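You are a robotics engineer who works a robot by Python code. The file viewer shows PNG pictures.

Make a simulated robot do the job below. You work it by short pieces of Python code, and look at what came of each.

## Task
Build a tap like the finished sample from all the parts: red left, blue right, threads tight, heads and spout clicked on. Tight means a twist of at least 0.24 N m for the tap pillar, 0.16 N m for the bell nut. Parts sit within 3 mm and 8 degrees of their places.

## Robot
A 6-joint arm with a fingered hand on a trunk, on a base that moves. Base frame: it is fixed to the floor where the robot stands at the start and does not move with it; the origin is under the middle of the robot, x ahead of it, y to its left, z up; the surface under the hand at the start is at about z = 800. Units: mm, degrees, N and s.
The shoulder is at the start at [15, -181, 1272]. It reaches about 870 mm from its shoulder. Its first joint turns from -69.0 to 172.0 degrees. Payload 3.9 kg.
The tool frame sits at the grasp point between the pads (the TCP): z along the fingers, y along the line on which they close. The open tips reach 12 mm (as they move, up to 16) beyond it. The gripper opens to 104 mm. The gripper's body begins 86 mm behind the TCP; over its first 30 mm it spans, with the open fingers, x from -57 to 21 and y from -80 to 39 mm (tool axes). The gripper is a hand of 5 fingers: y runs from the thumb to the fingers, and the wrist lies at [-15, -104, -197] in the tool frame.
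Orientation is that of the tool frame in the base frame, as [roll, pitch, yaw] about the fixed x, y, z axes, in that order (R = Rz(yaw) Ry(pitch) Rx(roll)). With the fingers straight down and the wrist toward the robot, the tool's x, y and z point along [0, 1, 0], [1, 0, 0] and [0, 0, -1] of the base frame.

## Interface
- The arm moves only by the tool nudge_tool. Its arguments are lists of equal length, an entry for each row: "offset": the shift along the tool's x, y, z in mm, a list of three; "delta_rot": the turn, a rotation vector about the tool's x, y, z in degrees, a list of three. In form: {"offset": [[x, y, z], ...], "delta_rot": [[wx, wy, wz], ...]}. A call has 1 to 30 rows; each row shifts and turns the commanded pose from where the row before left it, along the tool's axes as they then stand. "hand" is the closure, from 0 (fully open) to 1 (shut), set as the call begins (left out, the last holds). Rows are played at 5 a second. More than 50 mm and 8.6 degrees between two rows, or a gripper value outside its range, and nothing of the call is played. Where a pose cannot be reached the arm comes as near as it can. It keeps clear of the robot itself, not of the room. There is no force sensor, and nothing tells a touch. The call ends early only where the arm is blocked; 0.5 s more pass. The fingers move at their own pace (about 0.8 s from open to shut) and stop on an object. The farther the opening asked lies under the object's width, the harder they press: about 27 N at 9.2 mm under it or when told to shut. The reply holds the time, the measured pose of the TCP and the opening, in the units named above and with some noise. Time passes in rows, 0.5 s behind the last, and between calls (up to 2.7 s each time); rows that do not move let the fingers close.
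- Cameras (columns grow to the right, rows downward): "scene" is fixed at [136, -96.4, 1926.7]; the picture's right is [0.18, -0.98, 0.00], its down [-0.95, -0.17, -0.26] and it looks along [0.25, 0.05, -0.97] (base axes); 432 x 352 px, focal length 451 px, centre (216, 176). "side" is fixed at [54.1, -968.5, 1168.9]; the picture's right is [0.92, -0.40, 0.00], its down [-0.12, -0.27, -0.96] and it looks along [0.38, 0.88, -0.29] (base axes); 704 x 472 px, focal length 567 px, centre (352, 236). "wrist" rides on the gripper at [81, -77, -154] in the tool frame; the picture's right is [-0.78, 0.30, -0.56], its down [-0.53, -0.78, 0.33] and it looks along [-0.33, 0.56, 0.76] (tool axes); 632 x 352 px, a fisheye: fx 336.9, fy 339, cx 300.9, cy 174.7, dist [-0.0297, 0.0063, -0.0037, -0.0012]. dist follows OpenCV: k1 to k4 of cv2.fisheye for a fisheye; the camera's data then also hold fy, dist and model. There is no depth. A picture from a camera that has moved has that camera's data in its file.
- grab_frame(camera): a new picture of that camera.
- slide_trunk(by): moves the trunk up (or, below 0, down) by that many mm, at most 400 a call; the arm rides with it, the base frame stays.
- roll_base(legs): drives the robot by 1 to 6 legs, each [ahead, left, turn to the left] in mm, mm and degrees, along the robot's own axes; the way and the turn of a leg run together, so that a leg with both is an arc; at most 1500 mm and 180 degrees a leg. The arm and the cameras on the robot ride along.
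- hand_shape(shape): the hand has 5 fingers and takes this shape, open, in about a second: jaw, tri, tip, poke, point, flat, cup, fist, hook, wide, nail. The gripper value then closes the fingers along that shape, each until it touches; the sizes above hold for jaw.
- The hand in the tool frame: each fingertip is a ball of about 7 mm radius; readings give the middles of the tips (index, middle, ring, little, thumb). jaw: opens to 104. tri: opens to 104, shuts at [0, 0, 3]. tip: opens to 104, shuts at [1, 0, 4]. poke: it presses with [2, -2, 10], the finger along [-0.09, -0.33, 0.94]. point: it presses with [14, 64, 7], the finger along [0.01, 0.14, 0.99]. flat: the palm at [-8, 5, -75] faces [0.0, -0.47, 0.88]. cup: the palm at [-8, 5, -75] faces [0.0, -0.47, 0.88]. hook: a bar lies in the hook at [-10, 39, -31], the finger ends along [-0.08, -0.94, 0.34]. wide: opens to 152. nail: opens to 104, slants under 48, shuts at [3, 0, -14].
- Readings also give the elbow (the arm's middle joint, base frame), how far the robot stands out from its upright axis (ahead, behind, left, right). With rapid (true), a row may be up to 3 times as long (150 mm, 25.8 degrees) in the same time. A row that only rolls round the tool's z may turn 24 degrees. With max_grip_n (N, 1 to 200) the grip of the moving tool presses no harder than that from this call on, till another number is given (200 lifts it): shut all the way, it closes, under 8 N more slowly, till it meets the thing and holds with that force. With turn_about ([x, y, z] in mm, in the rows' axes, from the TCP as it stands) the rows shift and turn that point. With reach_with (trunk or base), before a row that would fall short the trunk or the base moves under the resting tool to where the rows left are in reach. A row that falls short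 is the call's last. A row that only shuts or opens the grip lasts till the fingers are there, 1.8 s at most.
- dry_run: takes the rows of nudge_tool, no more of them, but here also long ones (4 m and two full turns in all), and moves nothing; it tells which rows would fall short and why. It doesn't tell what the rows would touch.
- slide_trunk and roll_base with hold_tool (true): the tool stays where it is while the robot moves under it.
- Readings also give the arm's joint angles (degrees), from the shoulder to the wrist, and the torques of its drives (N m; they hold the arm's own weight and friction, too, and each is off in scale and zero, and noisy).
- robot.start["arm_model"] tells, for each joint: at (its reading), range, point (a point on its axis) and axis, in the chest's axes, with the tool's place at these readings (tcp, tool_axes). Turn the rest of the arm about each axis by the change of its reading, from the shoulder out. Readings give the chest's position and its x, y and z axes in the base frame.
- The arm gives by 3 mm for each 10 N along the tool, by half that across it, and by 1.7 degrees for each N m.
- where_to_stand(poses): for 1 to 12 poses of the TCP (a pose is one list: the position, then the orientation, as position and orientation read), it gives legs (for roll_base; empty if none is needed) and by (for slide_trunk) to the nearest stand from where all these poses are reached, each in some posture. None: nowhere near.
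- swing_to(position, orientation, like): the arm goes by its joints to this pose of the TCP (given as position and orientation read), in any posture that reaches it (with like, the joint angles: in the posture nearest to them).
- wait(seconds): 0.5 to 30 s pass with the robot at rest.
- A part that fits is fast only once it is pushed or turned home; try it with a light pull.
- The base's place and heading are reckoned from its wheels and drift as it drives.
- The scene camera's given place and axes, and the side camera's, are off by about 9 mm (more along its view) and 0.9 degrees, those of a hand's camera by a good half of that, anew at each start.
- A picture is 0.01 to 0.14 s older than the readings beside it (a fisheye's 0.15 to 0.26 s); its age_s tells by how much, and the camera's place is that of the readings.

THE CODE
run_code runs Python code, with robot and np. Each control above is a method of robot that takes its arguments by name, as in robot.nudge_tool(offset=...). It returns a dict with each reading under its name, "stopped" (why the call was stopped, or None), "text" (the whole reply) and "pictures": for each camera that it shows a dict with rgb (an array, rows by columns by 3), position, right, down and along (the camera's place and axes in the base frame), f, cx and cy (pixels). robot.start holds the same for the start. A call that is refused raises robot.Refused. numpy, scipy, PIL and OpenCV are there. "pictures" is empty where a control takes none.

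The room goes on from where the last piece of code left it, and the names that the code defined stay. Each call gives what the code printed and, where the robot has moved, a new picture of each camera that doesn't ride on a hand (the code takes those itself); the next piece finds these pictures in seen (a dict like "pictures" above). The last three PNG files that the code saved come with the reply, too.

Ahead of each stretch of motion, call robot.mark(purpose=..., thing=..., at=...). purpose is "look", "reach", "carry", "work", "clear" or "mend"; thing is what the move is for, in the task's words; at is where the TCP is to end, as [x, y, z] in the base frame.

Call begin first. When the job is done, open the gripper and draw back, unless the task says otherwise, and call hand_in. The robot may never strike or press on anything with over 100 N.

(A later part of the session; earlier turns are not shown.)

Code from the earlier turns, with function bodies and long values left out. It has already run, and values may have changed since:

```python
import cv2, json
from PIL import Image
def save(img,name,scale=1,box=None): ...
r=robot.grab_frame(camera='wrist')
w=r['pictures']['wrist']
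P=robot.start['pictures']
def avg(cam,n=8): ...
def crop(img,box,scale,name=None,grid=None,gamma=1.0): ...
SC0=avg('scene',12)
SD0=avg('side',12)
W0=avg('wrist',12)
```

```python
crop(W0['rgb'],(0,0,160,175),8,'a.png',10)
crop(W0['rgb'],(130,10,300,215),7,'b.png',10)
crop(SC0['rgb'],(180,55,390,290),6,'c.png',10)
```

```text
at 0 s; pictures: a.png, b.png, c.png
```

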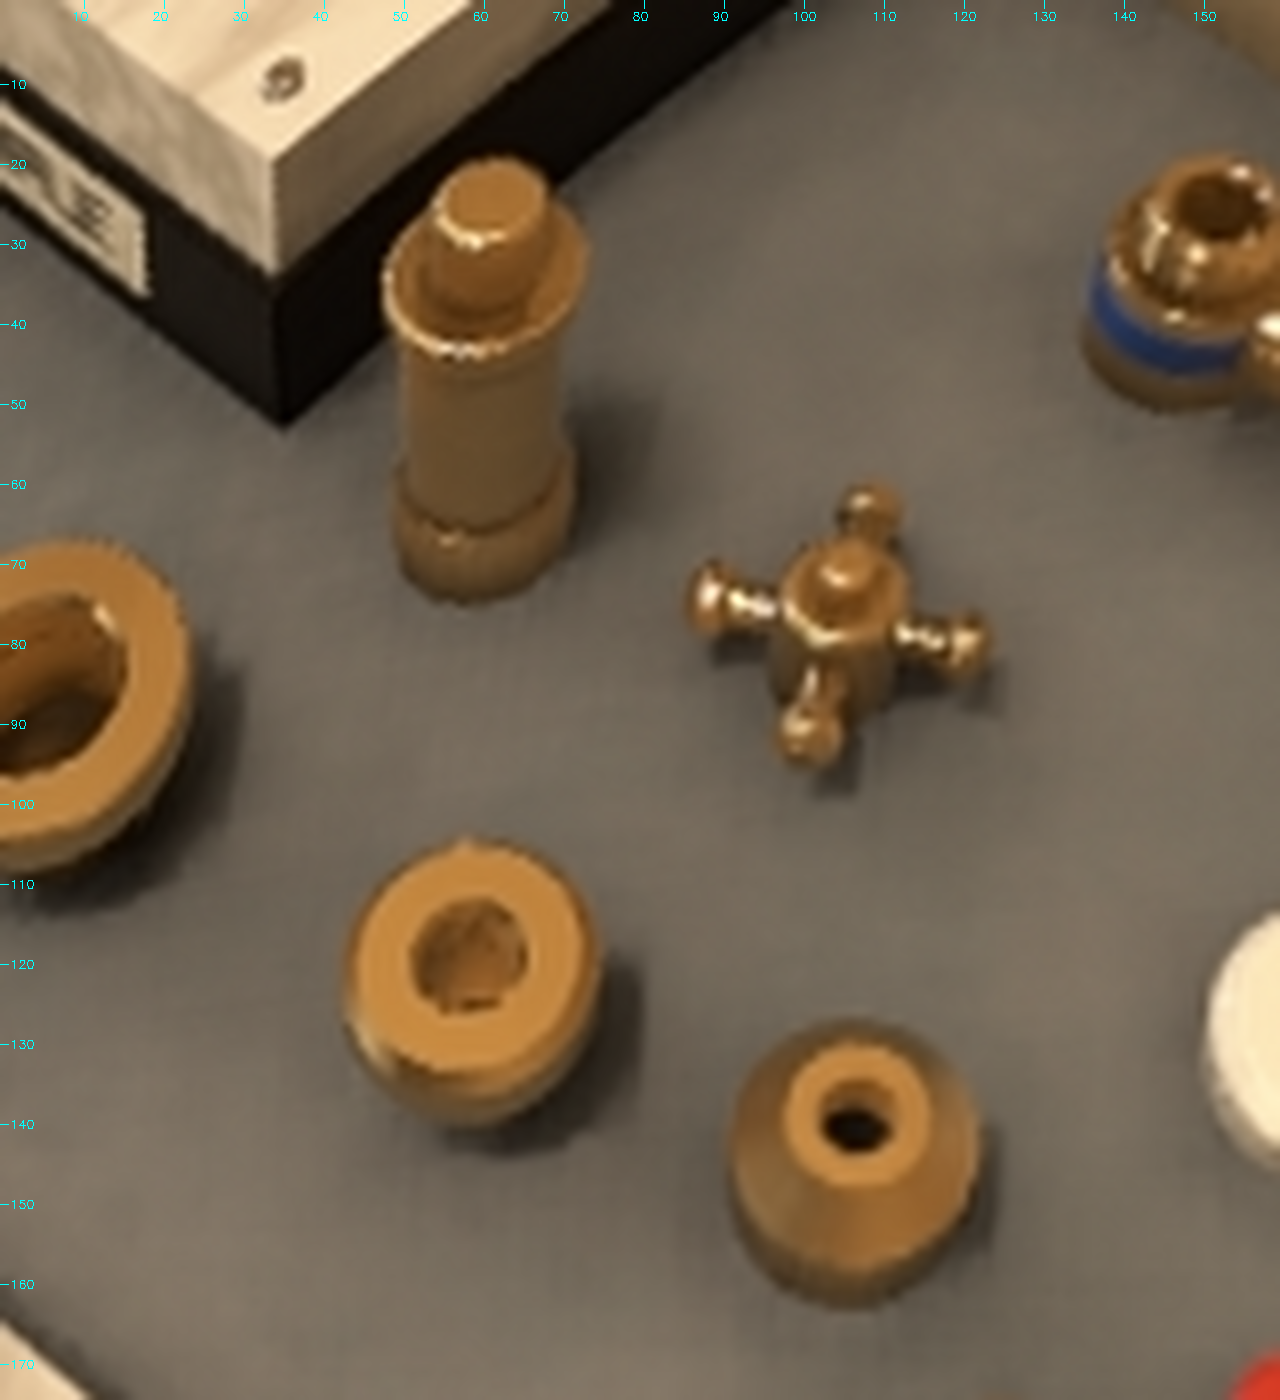

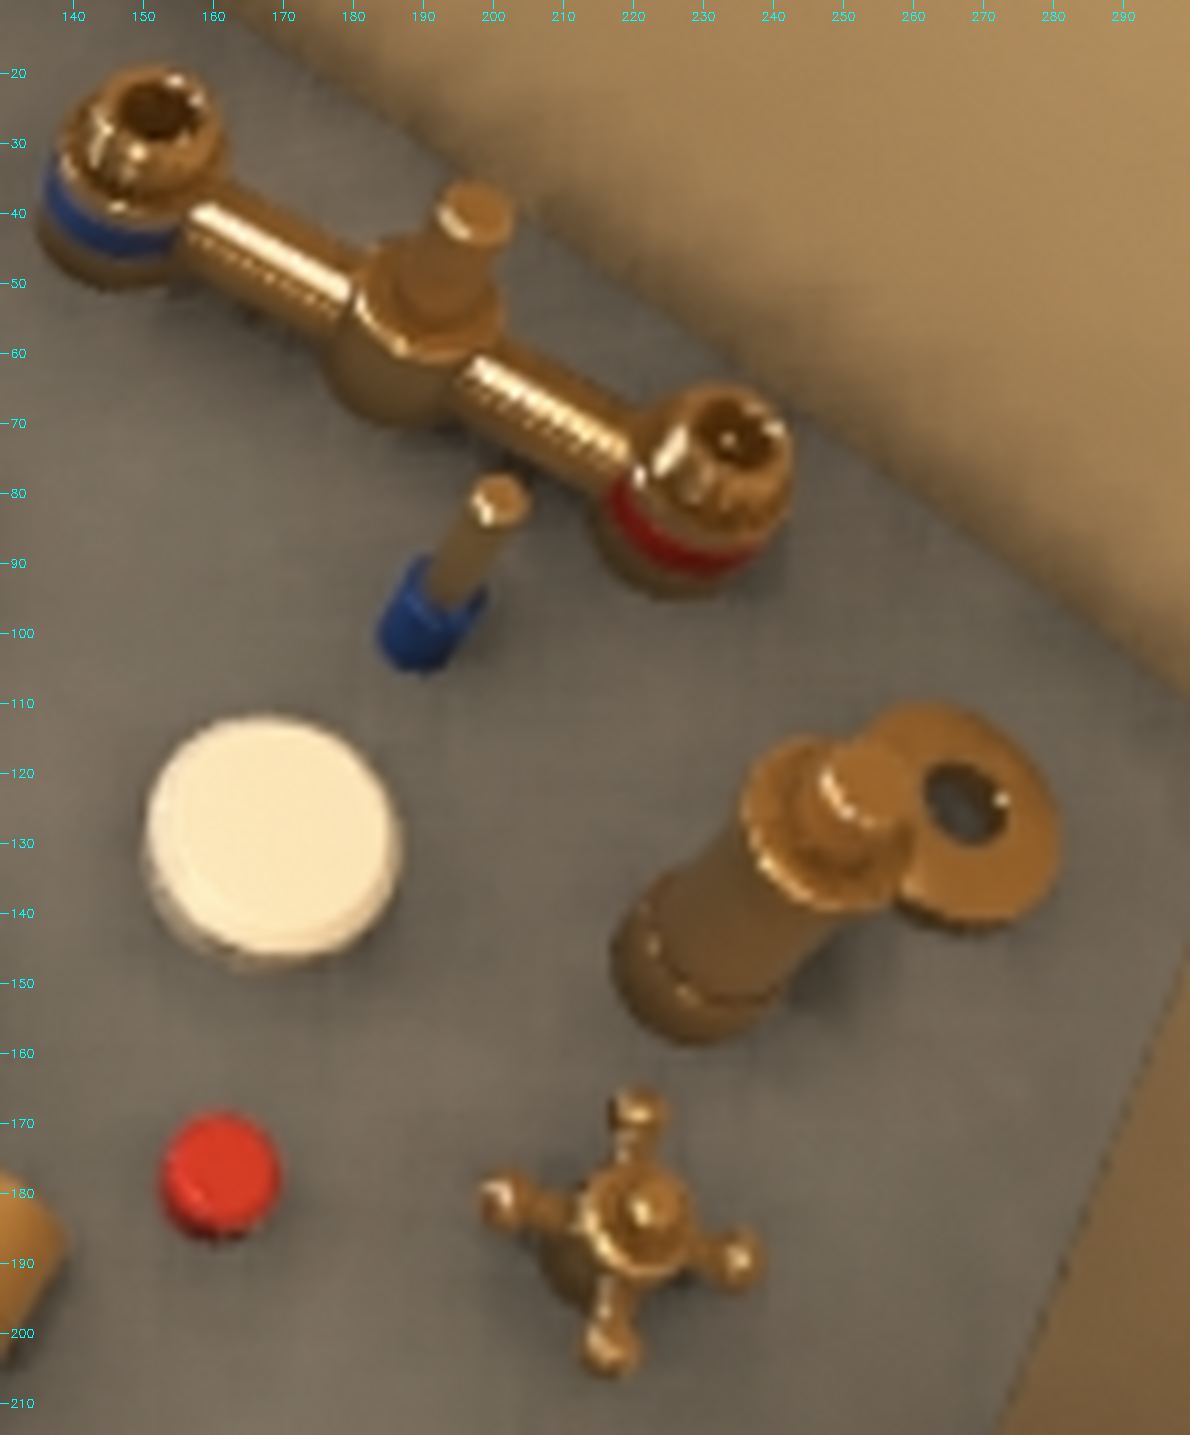

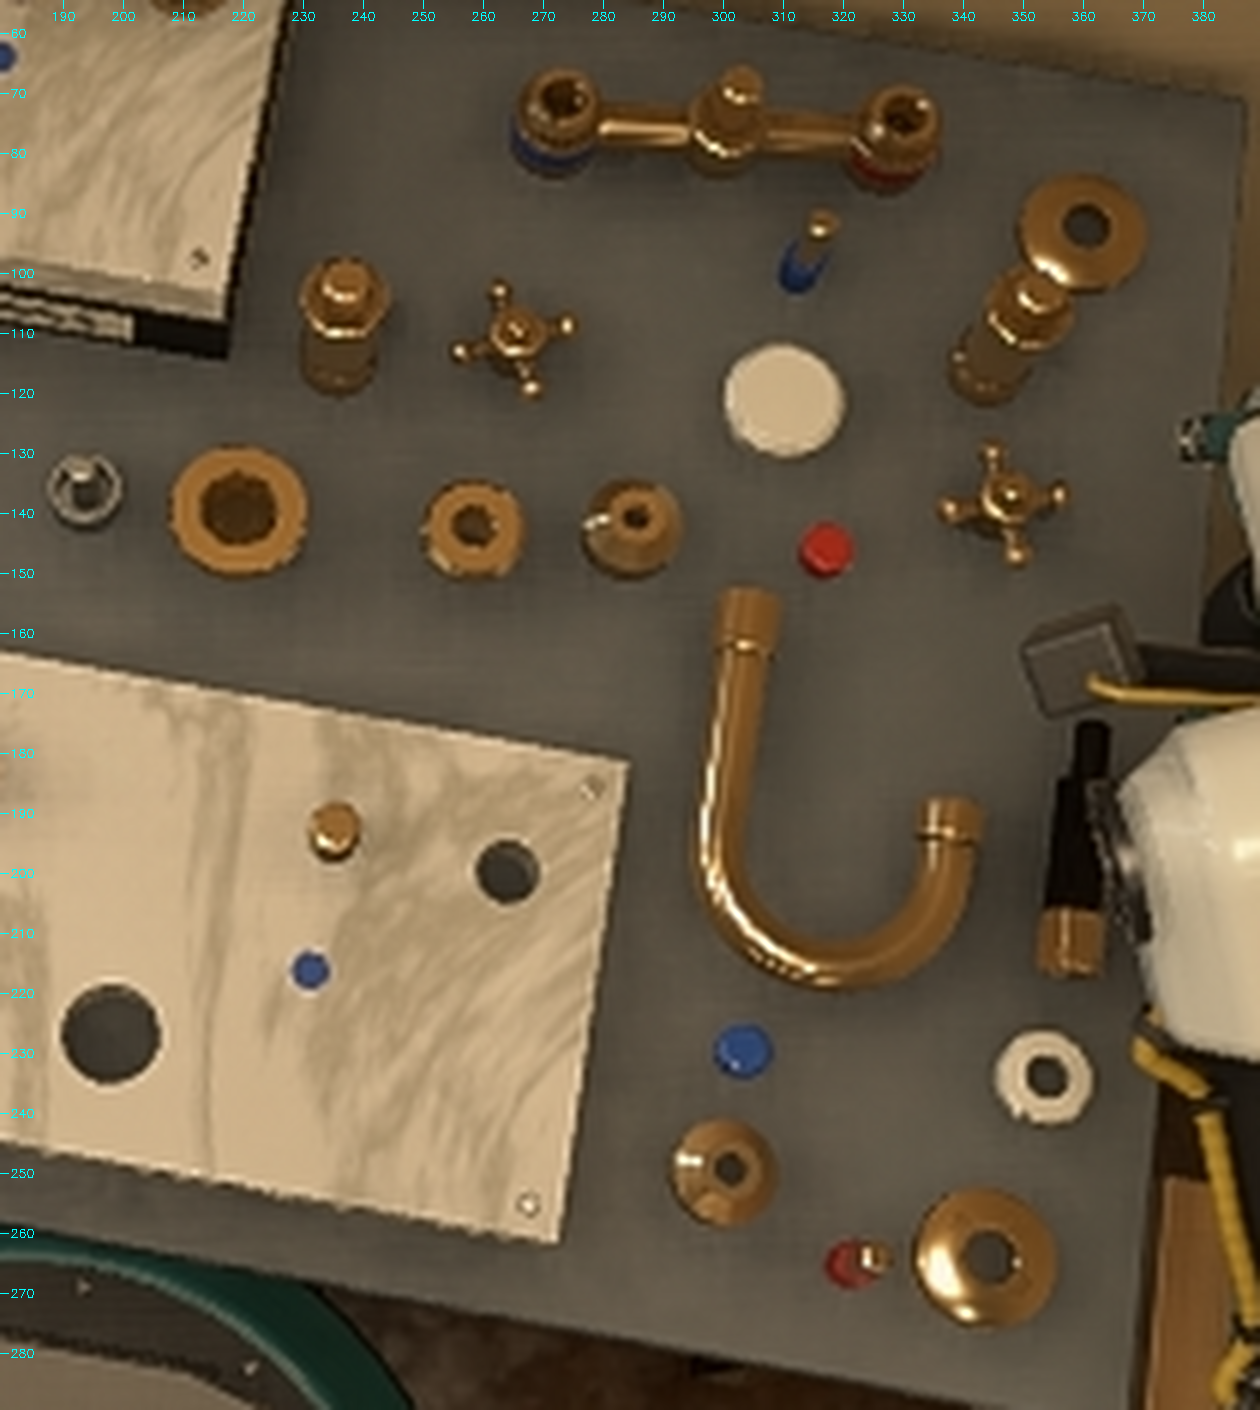

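```python
lib = r'''
import numpy as np, cv2
from scipy.spatial.transform import Rotation as Rot
from scipy.optimize import least_squares
def RofO(o): return Rot.from_euler('xyz',o,degrees=True).as_matrix()
def OofR(R): return Rot.from_matrix(R).as_euler('xyz',degrees=True)
def rv(v): return Rot.from_rotvec(np.radians(v)).as_matrix()
class Cam:
    def __init__(s,p):
        s.pos=np.array(p['position'],float)
        M=np.array([p['right'],p['down'],p['along']],float).T
        U,_,Vt=np.linalg.svd(M); s.R=U@Vt
        s.f=p['f']; s.fy=p.get('fy',p['f']); s.cx=p['cx']; s.cy=p['cy']
        s.dist=np.array(p['dist']) if 'dist' in p else None
        s.rgb=p.get('rgb')
    def copy(s):
        import copy; return copy.copy(s)
    def adj(s,d):
        c=s.copy(); c.pos=s.pos+s.R@np.array(d[:3]); c.R=s.R@rv(d[3:6]); return c
    def proj(s,P):
        P=np.asarray(P,float); q=(P-s.pos)@s.R
        if s.dist is None:
            return np.stack([s.f*q[...,0]/q[...,2]+s.cx, s.fy*q[...,1]/q[...,2]+s.cy],-1)
        r=np.hypot(q[...,0],q[...,1])+1e-12; th=np.arctan2(r,q[...,2]); k=s.dist; t2=th*th
        td=th*(1+t2*(k[0]+t2*(k[1]+t2*(k[2]+t2*k[3]))))
        return np.stack([s.f*td*q[...,0]/r+s.cx, s.fy*td*q[...,1]/r+s.cy],-1)
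    def ray(s,uv):
        uv=np.asarray(uv,float); x=(uv[...,0]-s.cx)/s.f; y=(uv[...,1]-s.cy)/s.fy
        if s.dist is None: d=np.stack([x,y,np.ones_like(x)],-1)
        else:
            td=np.hypot(x,y)+1e-12; th=td.copy(); k=s.dist
            for i in range(12):
                t2=th*th; th=td/(1+t2*(k[0]+t2*(k[1]+t2*(k[2]+t2*k[3]))))
            d=np.stack([np.sin(th)*x/td,np.sin(th)*y/td,np.cos(th)],-1)
        d=d/np.linalg.norm(d,axis=-1,keepdims=True)
        return d@s.R.T
    def atz(s,uv,z):
        d=s.ray(uv); t=(z-s.pos[2])/d[...,2]; return s.pos+d*t[...,None]
def tri(obs):
    A=np.zeros((3,3)); b=np.zeros(3)
    for c,uv in obs:
        d=c.ray(uv); M=np.eye(3)-np.outer(d,d); A+=M; b+=M@c.pos
    P=np.linalg.solve(A,b)
    return P,[np.round(c.proj(P)-uv,1) for c,uv in obs]
'''
open('lib.py','w').write(lib); exec(lib)
np.set_printoptions(precision=2,suppress=True,linewidth=160)
sc=Cam(SC0); sd=Cam(SD0); w0=Cam(W0)
crop(SD0['rgb'],(210,225,400,335),8,'a.png',10)
crop(SC0['rgb'],(125,150,295,270),8,'b.png',10)
crop(W0['rgb'],(0,160,300,352),5,'c.png',10)
for n,o in {'redcap':[(sc,(317.3,146)),(sd,(470.5,305)),(w0,(161.2,177))],'white':[(sc,(310,121)),(sd,(493.5,292.5)),(w0,(168.5,128.5))],
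 'p1':[(sc,(236.8,101)),(sd,(428.3,222.5)),(w0,(61,24.5))],'bluecap':[(sc,(303.5,229.5)),(sd,(338,327.5)),(w0,(75,331))]}.items():
    print(n,*tri(o))
```

```text
redcap [ 553.98 -288.61  807.02] [array([-0.7,  0.9]), array([ 0.7, -0.3]), array([ 1.1, -0.7])]
white [ 619.86 -260.63  806.92] [array([-0.8,  1. ]), array([ 1. , -0.4]), array([ 1. , -0.4])]
p1 [609.62 -61.36 879.08] [array([-1.1,  0.9]), array([ 0.5, -0.9]), array([1.8, 0.5])]
bluecap [ 330.09 -281.82  809.06] [array([-0.3,  0.8]), array([-0.4, -0.6]), array([ 1.4, -1.4])]
at 0 s; pictures: a.png, b.png, c.png
```

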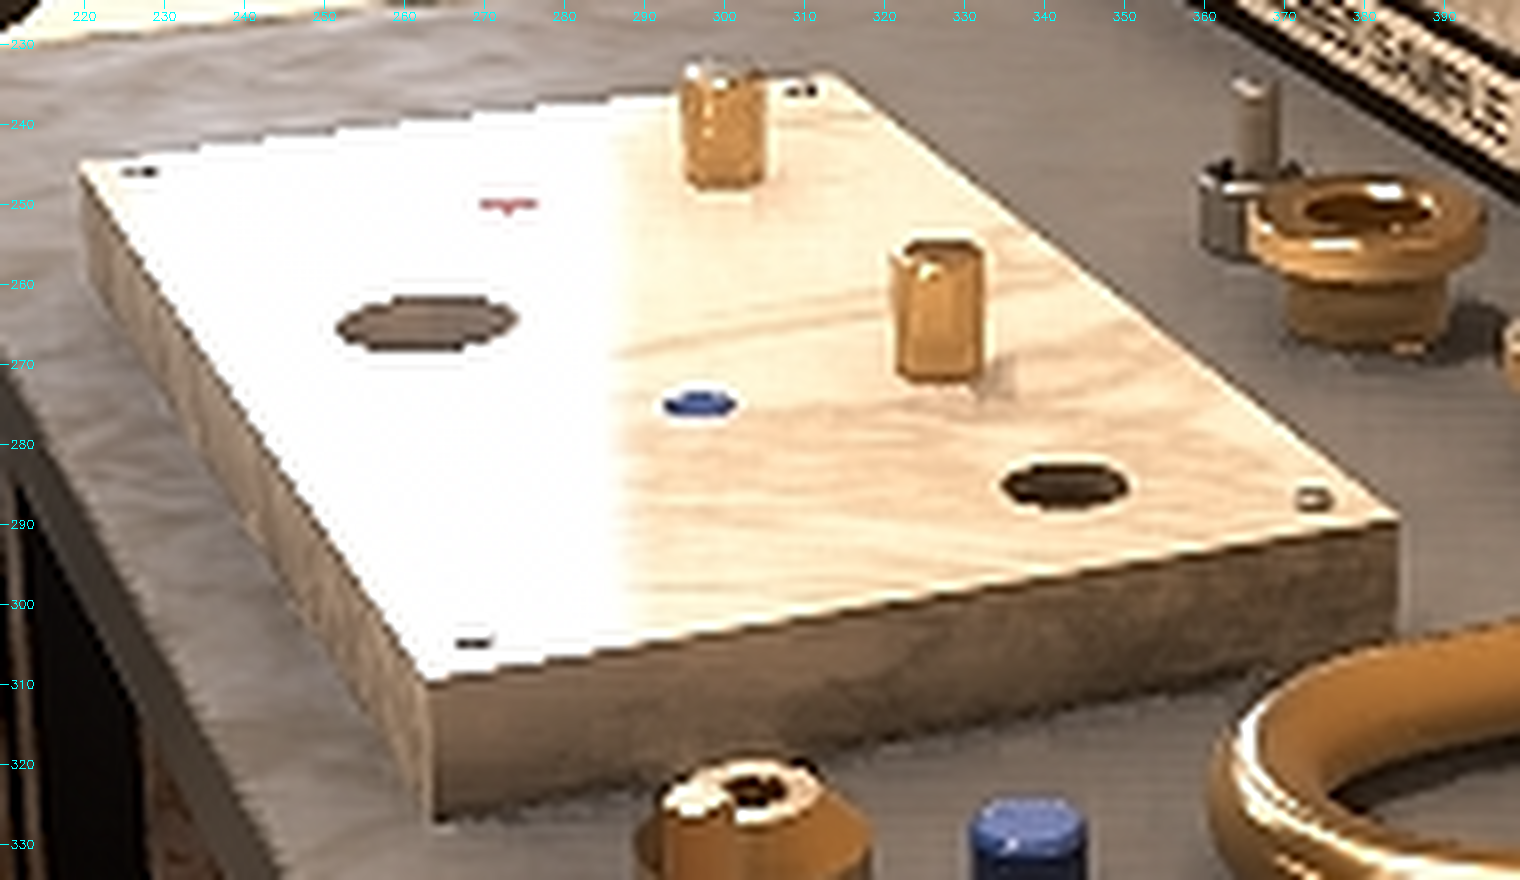

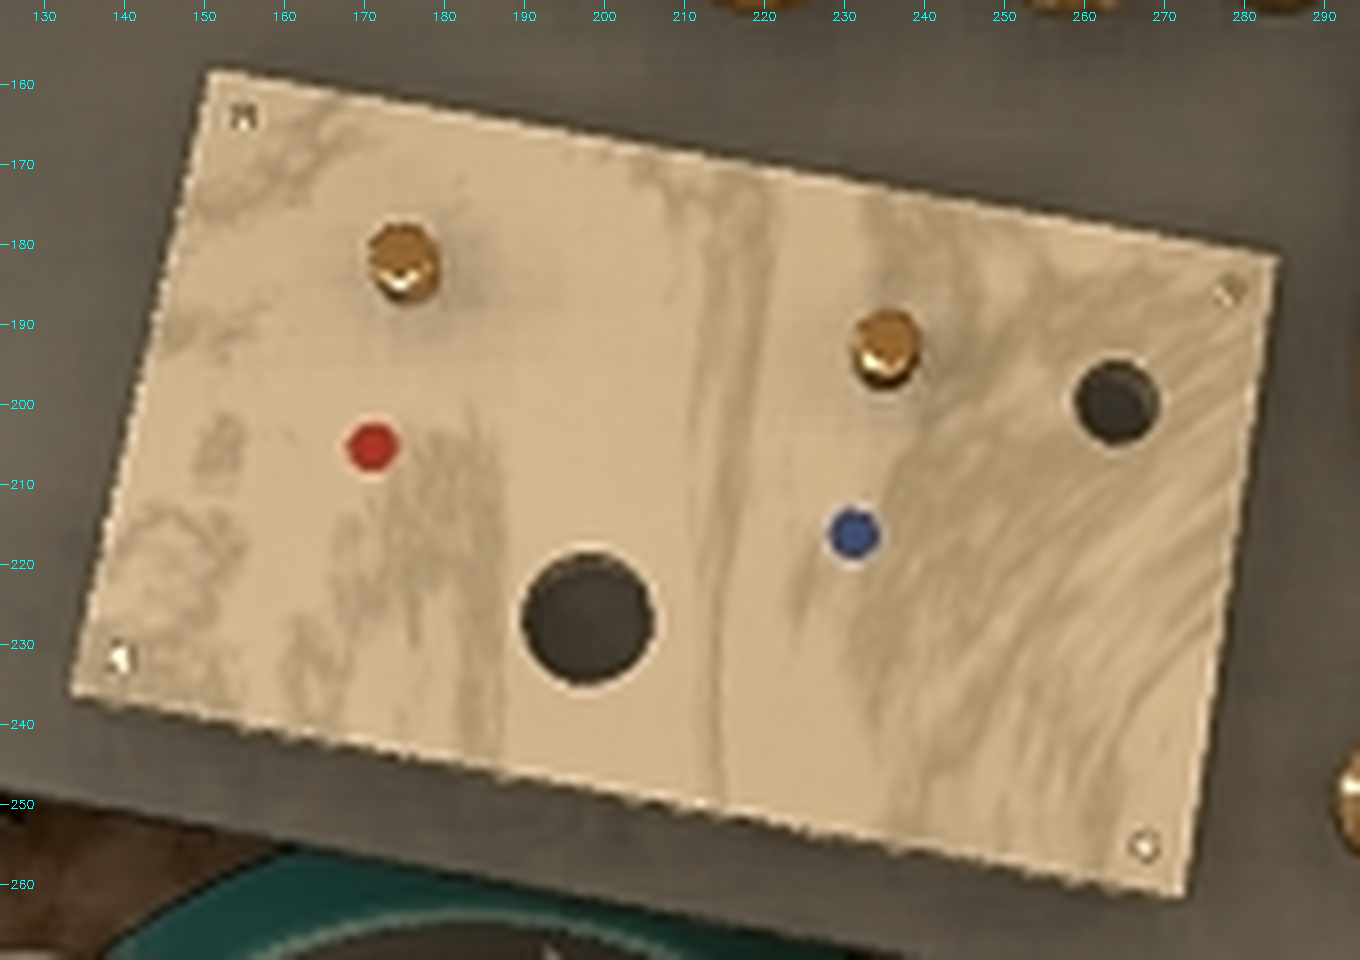

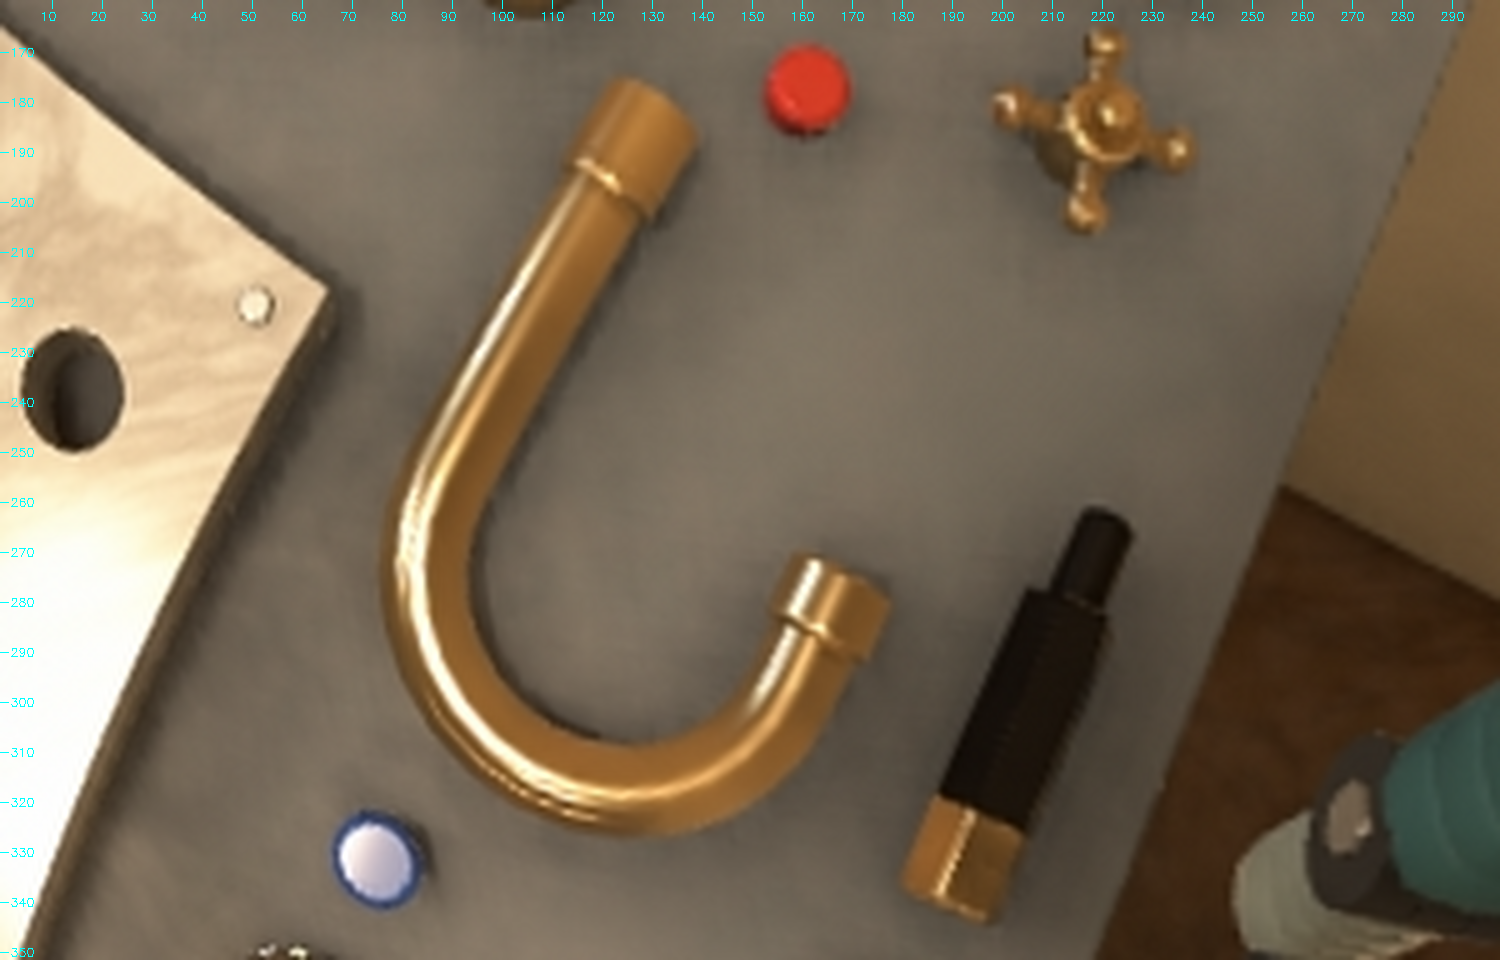

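```python
def cp(x0,y0,s): return lambda X,Y:(x0+X/s-0.5,y0+Y/s-0.5)
a=cp(210,225,8); b=cp(125,150,8); c=cp(0,160,5)
d1=cp(345,210,9); d2=cp(470,235,9); d3=cp(280,300,7); s1=cp(180,55,6); wa=cp(0,0,8); wb=cp(130,10,7); s2=cp(85,0,9); d4=cp(340,65,7)
L={
'cNL':{'sd':a(79,162),'sc':b(70,694)},
'cFL':{'sd':a(829,73),'sc':b(208,69)},
'cFR':{'sd':a(1399,519),'sc':b(1280,256),'w0':c(329,289)},
'cNR':{'sd':a(428,683),'sc':b(1184,898)},
'dotR':{'sd':a(508,205),'sc':b(373,447)},
'dotB':{'sd':a(699,404),'sc':b(854,533)},
'holeW':{'sd':a(426,324),'sc':b(588,618)},
'holeS':{'sd':a(1066,485),'sc':b(1116,402),'w0':c(73,389)},
'sNL':{'sd':a(141,172),'sc':b(121,658)},
'sFL':{'sd':a(801,91),'sc':b(243,117)},
'sFR':{'sd':a(1314,498),'sc':b(1228,290),'w0':c(255,305)},
'sNR':{'sd':a(474,641),'sc':b(1144,845)},
'studL':{'sd':a(723,73),'sc':b(402,258)},
'studR':{'sd':a(937,252),'sc':b(887,344)},
'capB':{'sd':d3(411,197),'sc':s1(744,1049),'w0':c(377,860)},
'capR':{'sd':d1(1135,860),'sc':s1(828,547),'w0':c(809,88)},
'plug':{'sd':d2(222,520),'sc':s1(785,398),'w0':wb(272,832)},
'pil1':{'sd':d1(754,117),'sc':s1(345,279),'w0':wa(492,200)},
'pil2':{'sd':d2(739,273),'sc':s1(1040,288),'w0':wb(865,782)},
'waste':{'sd':d1(325,371),'sc':s1(239,508)},
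'holder':{'sd':d1(587,503),'sc':s1(474,526),'w0':wa(470,956)},
'bell1':{'sd':d1(850,618),'sc':s1(637,517),'w0':wa(858,1113)},
'bell2':{'sd':d3(168,167),'sc':s1(731,1168)},
'ring':{'sd':d3(728,475),'sc':s1(1047,1076)},
'flN':{'sd':d3(294,510),'sc':s1(993,1257)},
'flF':{'sd':d2(1168,678),'sc':s1(1087,226),'w0':wb(965,803)},
'cartB':{'sd':d2(516,258),'sc':s1(822,224),'w0':wb(501,499)},
'cartR':{'sd':d3(124,178),'sc':s1(876,1256)},
'brB':{'sd':d2(313,122),'sc':s1(562,97),'w0':wb(156,106)},
'brR':{'sd':d2(900,341),'sc':s1(904,116),'w0':wb(738,432)},
'brC':{'sd':d2(600,133),'sc':s1(742,85),'w0':wb(476,212)},
'head1':{'sd':d1(999,441),'sc':s1(517,330),'w0':wa(848,562)},
'head2':{'sd':d2(433,645),'sc':s1(1012,493),'w0':wb(648,1206)},
'stem':{'sd':d1(196,230),'sc':s1(82,473)},
'S_sNR':{'sd':d4(524,1098),'sc':s2(1155,881),'w0':wa(283,80)},
'S_cNR':{'sd':d1(607,133),'sc':s2(1192,935),'w0':wa(274,160)},
'S_sFR':{'sd':d4(1021,1039),'sc':s2(1259,344)},
'S_sNL':{'sd':d4(98,885),'sc':s2(67,702)},
'S_dotB':{'sd':d4(578,997),'sc':s2(852,580)},
}
cams0={'sc':sc,'sd':sd,'w0':w0}
names=list(L)
P0=np.array([tri([(cams0[k],np.array(v)) for k,v in L[n].items()])[0] for n in names])
plane=['cNL','cFL','cFR','cNR','dotR','dotB','holeW','holeS']
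def res(x):
    cs={k:cams0[k].adj(x[6*i:6*i+6]) for i,k in enumerate(cams0)}
    P=x[19:].reshape(-1,3); r=[]
    for i,n in enumerate(names):
        for k,v in L[n].items(): r+=list((cs[k].proj(P[i])-v)/0.3)
        if n in plane: r.append((P[i,2]-x[18])/0.1)
    for i,k in enumerate(cams0):
        s=0.55 if k=='w0' else 1
        r+=list(x[6*i:6*i+6]/(s*np.array([4,4,7,.5,.5,.5])))
    return np.array(r)
sol=least_squares(res,np.r_[np.zeros(18),825,P0.ravel()],loss='soft_l1')
x=sol.x; print(x[:18].reshape(3,6),x[18]); PT=dict(zip(names,x[19:].reshape(-1,3)))
CA={k:cams0[k].adj(x[6*i:6*i+6]) for i,k in enumerate(cams0)}
for n in names: print(n,PT[n],{k:np.round(CA[k].proj(PT[n])-v,1).tolist() for k,v in L[n].items()})
for i in range(3):
    p=robot.grab_frame(camera='wrist'); print(p['pictures']['wrist']['position'],p['pictures']['wrist']['along'],p['text'],p['taken'])
```

```text
[[-0.33  0.81  3.71 -0.21  0.05 -0.04]
 [-0.6  -2.79 -8.72  0.09 -0.14 -0.12]
 [-0.23 -0.29  1.84 -0.2   0.14 -0.16]] 829.3055385550225
cNL [235.38 124.59 829.31] {'sd': [-0.2, 0.2], 'sc': [0.0, -0.3]}
cFL [435.3  125.83 829.31] {'sd': [0.1, 0.0], 'sc': [-0.1, 0.1]}
cFR [ 435.13 -216.2   829.3 ] {'sd': [0.1, -0.2], 'sc': [-0.4, 0.1], 'w0': [0.1, 0.1]}
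cNR [ 234.85 -217.09  829.29] {'sd': [-0.1, -0.3], 'sc': [0.2, -0.1]}
dotR [325.4   49.66 829.31] {'sd': [0.1, 0.0], 'sc': [-0.0, 0.1]}
dotB [ 325.34 -100.51  829.32] {'sd': [0.1, 0.3], 'sc': [-0.2, 0.1]}
holeW [285.14 -25.67 829.3 ] {'sd': [0.1, -0.1], 'sc': [0.0, 0.1]}
holeS [ 380.06 -173.91  829.31] {'sd': [0.1, 0.1], 'sc': [0.1, 0.1], 'w0': [-0.1, -0.1]}
sNL [248.44 111.71 829.13] {'sd': [-0.1, 0.0], 'sc': [0.0, -0.1]}
sFL [422.05 111.35 829.85] {'sd': [-0.0, 0.0], 'sc': [0.0, -0.1]}
sFR [ 421.82 -202.99  830.71] {'sd': [-0.3, 0.0], 'sc': [0.2, -0.1], 'w0': [0.0, -0.1]}
sNR [ 247.78 -202.46  829.16] {'sd': [0.0, -0.0], 'sc': [-0.0, 0.1]}
studL [380.36  49.06 856.57] {'sd': [-0.2, 0.0], 'sc': [0.1, -0.2]}
studR [ 379.79 -100.87  857.01] {'sd': [-0.1, 0.0], 'sc': [0.0, -0.1]}
capB [ 327.79 -283.09  811.83] {'sd': [0.0, 0.0], 'sc': [0.3, 0.1], 'w0': [-0.1, -0.1]}
capR [ 550.13 -290.26  811.61] {'sd': [-0.2, 0.1], 'sc': [0.1, 0.2], 'w0': [0.1, -0.2]}
plug [ 615.18 -262.79  812.27] {'sd': [-0.5, 0.1], 'sc': [-0.1, 0.1], 'w0': [0.5, -0.2]}
pil1 [603.74 -65.88 884.33] {'sd': [0.4, 0.0], 'sc': [0.1, 0.2], 'w0': [-0.2, -0.1]}
pil2 [ 651.07 -349.5   884.57] {'sd': [0.2, -0.1], 'sc': [-0.3, 0.2], 'w0': [0.0, 0.0]}
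waste [516.15 -36.96 829.77] {'sd': [0.1, -0.0], 'sc': [-0.1, 0.1]}
holder [ 525.42 -136.98  831.24] {'sd': [0.2, -0.0], 'sc': [-0.1, 0.2], 'w0': [-0.1, 0.0]}
bell1 [ 543.96 -204.98  827.96] {'sd': [-0.0, -0.0], 'sc': [-0.0, -0.2], 'w0': [-0.0, 0.1]}
bell2 [ 276.37 -280.77  827.27] {'sd': [0.1, -0.0], 'sc': [-0.1, 0.1]}
ring [ 339.26 -406.89  810.11] {'sd': [0.0, -0.0], 'sc': [-0.0, 0.0]}
flN [ 261.72 -392.01  812.87] {'sd': [0.1, -0.0], 'sc': [-0.0, 0.1]}
flF [ 721.57 -385.29  812.27] {'sd': [-0.2, 0.1], 'sc': [-0.0, -0.2], 'w0': [0.2, -0.0]}
cartB [ 679.78 -262.4   854.9 ] {'sd': [0.1, -0.1], 'sc': [0.1, -0.2], 'w0': [-0.2, 0.1]}
cartR [ 249.68 -336.24  854.36] {'sd': [-0.0, 0.0], 'sc': [0.0, -0.0]}
brB [ 726.32 -143.91  840.42] {'sd': [0.1, -0.0], 'sc': [-0.1, 0.1], 'w0': [0.0, -0.0]}
brR [ 745.7  -293.63  839.61] {'sd': [0.1, -0.2], 'sc': [-0.0, -0.3], 'w0': [-0.2, 0.4]}
brC [ 735.86 -219.29  859.26] {'sd': [0.0, 0.0], 'sc': [-0.0, 0.1], 'w0': [0.0, -0.0]}
head1 [ 619.29 -141.42  833.15] {'sd': [0.4, -0.1], 'sc': [0.1, -0.8], 'w0': [-0.7, 0.3]}
head2 [ 581.94 -360.83  832.7 ] {'sd': [-0.6, 0.1], 'sc': [0.1, -0.4], 'w0': [0.2, -0.1]}
stem [515.89  30.31 842.9 ] {'sd': [-0.1, 0.0], 'sc': [0.1, -0.1]}
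S_sNR [608.14  -3.31 870.52] {'sd': [0.1, -0.0], 'sc': [-0.1, 0.4], 'w0': [0.1, -0.1]}
S_cNR [595.47 -16.24 869.16] {'sd': [0.1, -0.1], 'sc': [-0.1, 0.1], 'w0': [0.0, 0.0]}
S_sFR [782.2   -2.91 870.49] {'sd': [-0.1, 0.0], 'sc': [0.1, -0.1]}
S_sNL [608.88 310.93 870.86] {'sd': [-0.2, 0.1], 'sc': [0.1, -0.2]}
S_dotB [685.73  99.2  870.13] {'sd': [0.1, -0.0], 'sc': [-0.1, 0.1]}
[ 381.4 -289.6 1219.6] [ 0.56 -0.33 -0.76] taken 
[ 381.4 -289.6 1219.6] [ 0.56 -0.33 -0.76] taken 
[ 381.4 -289.6 1219.6] [ 0.56 -0.33 -0.76] taken
at 0 s; pictures: none, as the robot has not moved
```

```python
lib2=r'''
from PIL import Image
def vplane(cam,img,xy,z0,z1,hw,s=6,grid=10,label='',gamma=0.8,marks=None):
    xy=np.array(xy[:2],float); v=xy-cam.pos[:2]; v/=np.linalg.norm(v); u=np.array([v[1],-v[0]])
    rs=np.arange(-hw,hw,1/s)+0.5/s; zs=np.arange(z1,z0,-1/s)-0.5/s
    RR,ZZ=np.meshgrid(rs,zs)
    P=np.stack([xy[0]+u[0]*RR,xy[1]+u[1]*RR,ZZ],-1); uv=cam.proj(P).astype(np.float32)
    a=cv2.remap(img,uv[...,0],uv[...,1],cv2.INTER_CUBIC).astype(np.float32)
    a=np.ascontiguousarray((255*(np.clip(a,0,255)/255)**gamma).astype(np.uint8))
    o=a.copy()
    for r in range(-int(hw//grid)*grid,int(hw)+1,grid):
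        X=int(round((r+hw)*s)); cv2.line(o,(X,0),(X,a.shape[0]),(0,255,255),1)
    for z in range(int(np.ceil(z0/grid))*grid,int(z1),grid):
        Y=int(round((z1-z)*s)); cv2.line(o,(0,Y),(a.shape[1],Y),(0,255,255),1)
    a=cv2.addWeighted(a,0.7,o,0.3,0)
    for z in range(int(np.ceil(z0/grid))*grid,int(z1),grid):
        Y=int(round((z1-z)*s)); cv2.putText(a,str(z),(1,Y-2),cv2.FONT_HERSHEY_SIMPLEX,0.4,(0,255,255),1)
    cv2.putText(a,label,(35,14),cv2.FONT_HERSHEY_SIMPLEX,0.5,(255,255,255),1)
    return a
def hplane(cam,img,xy,z,hw,s=6,grid=10,label='',gamma=0.8,circ=None):
    # top view: up = +x, left = +y
    t=np.arange(-hw,hw,1/s)+0.5/s; A,B=np.meshgrid(t,t)
    P=np.stack([xy[0]-B,xy[1]-A,np.full_like(A,z)],-1); uv=cam.proj(P).astype(np.float32)
    a=cv2.remap(img,uv[...,0],uv[...,1],cv2.INTER_CUBIC).astype(np.float32)
    a=np.ascontiguousarray((255*(np.clip(a,0,255)/255)**gamma).astype(np.uint8)); o=a.copy()
    if grid:
      for r in range(-int(hw//grid)*grid,int(hw)+1,grid):
        X=int(round((r+hw)*s)); cv2.line(o,(X,0),(X,a.shape[0]),(0,255,255),1); cv2.line(o,(0,X),(a.shape[1],X),(0,255,255),1)
    a=cv2.addWeighted(a,0.7,o,0.3,0)
    for r in (circ or []):
        for k in np.arange(0,360,6):
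            cv2.circle(a,(int(round((hw+r*np.cos(np.radians(k)))*s-.5)),int(round((hw+r*np.sin(np.radians(k)))*s-.5))),1,(0,255,0),-1)
    cv2.putText(a,label,(5,14),cv2.FONT_HERSHEY_SIMPLEX,0.5,(255,255,255),1)
    return a
def tile(ims,ncol,name):
    h=max(i.shape[0] for i in ims); w=max(i.shape[1] for i in ims); nr=(len(ims)+ncol-1)//ncol
    out=np.zeros((nr*(h+4),ncol*(w+4),3),np.uint8)
    for k,i in enumerate(ims): out[(k//ncol)*(h+4):(k//ncol)*(h+4)+i.shape[0],(k%ncol)*(w+4):(k%ncol)*(w+4)+i.shape[1]]=i
    Image.fromarray(out).save(name)
'''
open('lib2.py','w').write(lib2); exec(lib2)
S=CA['sd']; I=SD0['rgb']
tile([vplane(S,I,PT[n],785,845,32,6,label=n) for n in ['flN','flF','ring','plug','capB','capR','bell2','bell1','waste','holder','head2','stem']],4,'a.png')
tile([vplane(S,I,PT[n],785,895,24,6,label=n) for n in ['pil2','cartR','brR','brC','studR']],5,'b.png')
off=PT['S_sNR']-PT['sNR']; print(off)
tile([vplane(S,I,PT[n]+off,855,z1,30,5,label=n) for n,z1 in [('studR',1070),('holeS',1070),('holeW',1070)]],3,'c.png')
```

```text
[360.37 199.15  41.36]
at 0 s; pictures: a.png, b.png, c.png
```

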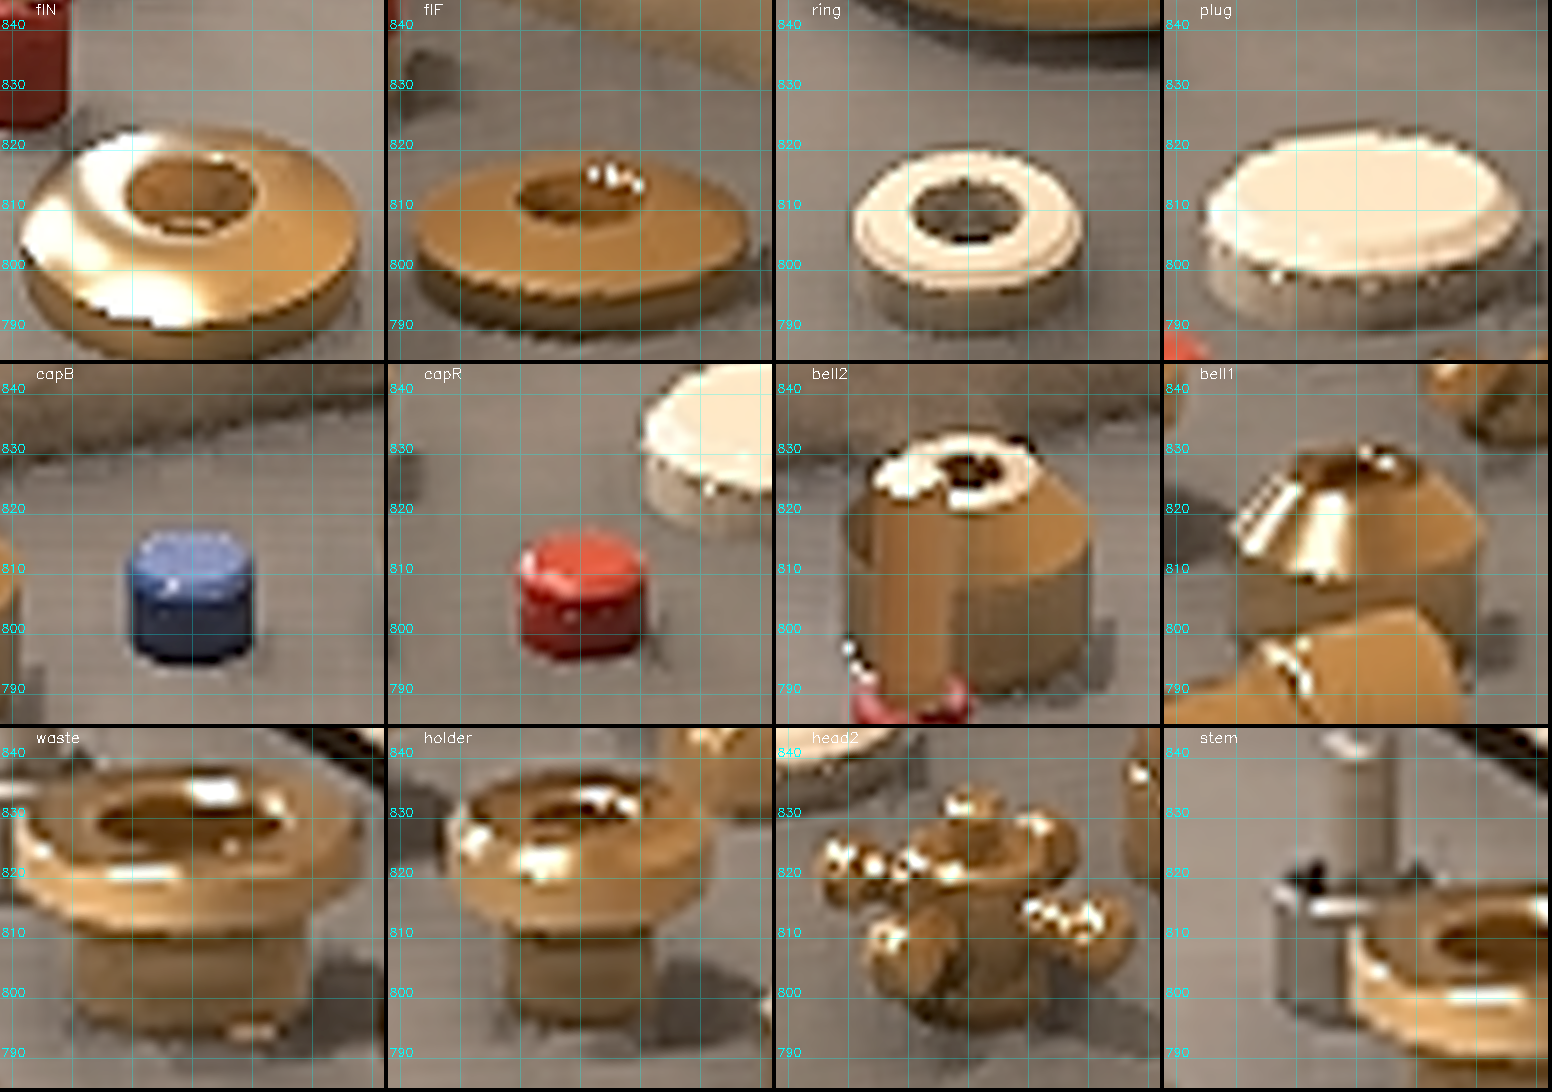

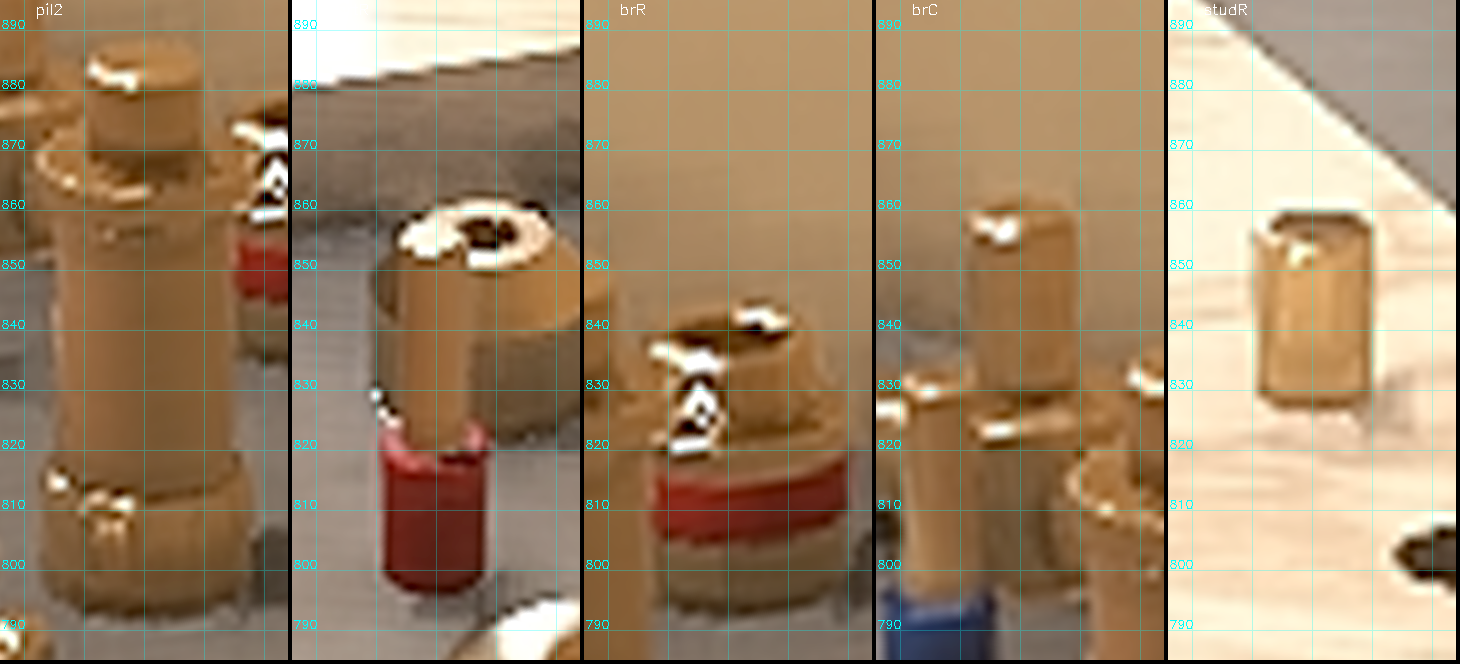

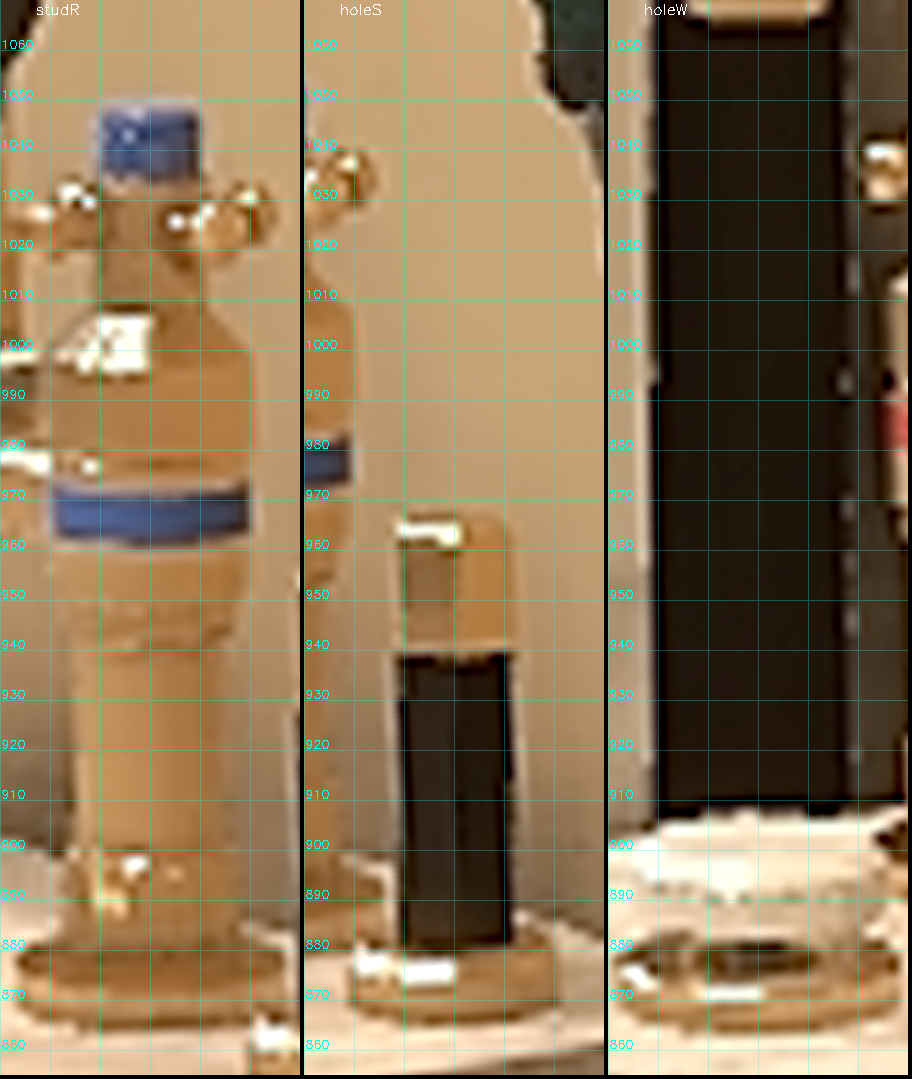

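```python
lib3=r'''
AM=robot.start['arm_model']
JI=[0,1,3,4,5,6]
_pt=np.array(AM['point']); _ax=np.array(AM['axis']); _at=np.array(AM['at']); _rg=np.array(AM['range'])
_T0=np.array(AM['tool_axes']).T
def fk(q,st=None,pts=False):
    st=st or robot.start
    C=np.array(st['chest axes']).T; c=np.array(st['chest position'])
    R=np.eye(3); t=np.zeros(3); P=[]; A=[]
    for j in range(7):
        P.append(c+C@(R@_pt[j]+t)); A.append(C@R@_ax[j])
        if j==2: continue
        Rj=rv(_ax[j]/np.linalg.norm(_ax[j])*(q[j]-_at[j]))
        t=t+R@(_pt[j]-Rj@_pt[j]); R=R@Rj
    p=c+C@(R@np.array(AM['tcp'])+t); Rt=C@R@_T0
    if pts: return p,Rt,np.array(P),np.array(A)
    return p,Rt
def jac(q,st=None):
    p,R,P,A=fk(q,st,True)
    return p,R,np.array([np.r_[np.cross(A[j],p-P[j]),A[j]] for j in JI]).T
def ik(p,R,q0,st=None,it=40):
    q=np.array(q0,float)
    for i in range(it):
        pp,RR,J=jac(q,st)
        e=np.r_[p-pp,Rot.from_matrix(R@RR.T).as_rotvec()*200]
        if np.linalg.norm(e)<0.05: break
        J=J.copy(); J[3:]*=200
        d=np.degrees(np.linalg.solve(J.T@J+25*np.eye(6),J.T@e)); m=np.abs(d).max()
        if m>15: d*=15/m
        q[JI]+=d; q=np.clip(q,_rg[:,0],_rg[:,1])
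    return q,np.linalg.norm(e)
def Rz(a): return rv([0,0,a])
RD=np.array([[0,1,0],[1,0,0],[0,0,-1.]]).T
def Rdown(h): return Rz(h)@RD   # h = heading of tool y (thumb->fingers), 0 = +x, CCW positive
'''
open('lib3.py','w').write(lib3); exec(lib3)
q0=np.array(robot.start['joint angles'])
print(fk(q0), RofO(robot.start['orientation']))
def hrange(p,verbose=False):
    p=np.array(p,float); qs,e=ik(p,Rdown(0),q0,it=100)
    out=[]
    if e>1:
        return ('no',e)
    for s in (-1,1):
        q=qs; h=0
        while abs(h)<360:
            q2,e=ik(p,Rdown(h+s*10),q)
            if e>1: break
            h+=s*10; q=q2
            if verbose and h%30==0: print(h,q.round(0),fk(q,pts=True)[2][3].round(0),fk(q,pts=True)[2][5].round(0))
        out.append(h)
    return out
for n in ['studL','studR','holeW','holeS','waste','holder','stem','plug','flN','flF','pil1','pil2','brC','cartB','cartR','bell1','bell2','head1','head2','capR','capB','ring']:
    print(n,PT[n],hrange(PT[n]))
print(hrange([380,50,900],True)); print(hrange([380,-100,900],True))
print(CA['sc'].atz(np.array([[387,71.],[231,47],[367,292],[75,238]]),800))
```

```text
(array([ 457.51, -368.11, 1067.94]), array([[ 0.,  1., -0.],
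       [ 1., -0., -0.],
       [-0., -0., -1.]])) [[ 0.  1.  0.]
 [ 1. -0.  0.]
 [ 0.  0. -1.]]
studL [380.36  49.06 856.57] ('no', np.float64(484.35921042408853))
studR [ 379.79 -100.87  857.01] ('no', np.float64(117.35808774861242))
holeW [285.14 -25.67 829.3 ] ('no', np.float64(83.67950046265756))
holeS [ 380.06 -173.91  829.31] [-10, 100]
waste [516.15 -36.96 829.77] ('no', np.float64(79.85876535711498))
holder [ 525.42 -136.98  831.24] [-130, 130]
stem [515.89  30.31 842.9 ] ('no', np.float64(184.90846738531187))
plug [ 615.18 -262.79  812.27] [-80, 60]
flN [ 261.72 -392.01  812.87] ('no', np.float64(16.235824012400585))
flF [ 721.57 -385.29  812.27] ('no', np.float64(50.14638896256865))
pil1 [603.74 -65.88 884.33] [0, 90]
pil2 [ 651.07 -349.5   884.57] [-80, 40]
brC [ 735.86 -219.29  859.26] ('no', np.float64(14.771728645160302))
cartB [ 679.78 -262.4   854.9 ] [-50, 30]
cartR [ 249.68 -336.24  854.36] ('no', np.float64(34.41079499390175))
bell1 [ 543.96 -204.98  827.96] [-130, 110]
bell2 [ 276.37 -280.77  827.27] ('no', np.float64(106.21934273149692))
head1 [ 619.29 -141.42  833.15] [-80, 70]
head2 [ 581.94 -360.83  832.7 ] [-100, 60]
capR [ 550.13 -290.26  811.61] [-120, 90]
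capB [ 327.79 -283.09  811.83] [-110, 110]
ring [ 339.26 -406.89  810.11] [-110, 110]
('no', np.float64(148.6409238686866))
('no', np.float64(160.09040018025635))
[[ 803.59 -453.64  800.  ]
 [ 799.75  -19.67  800.  ]
 [ 206.63 -454.87  800.  ]
 [ 207.34  271.9   800.  ]]
at 0 s; pictures: none, as the robot has not moved
```

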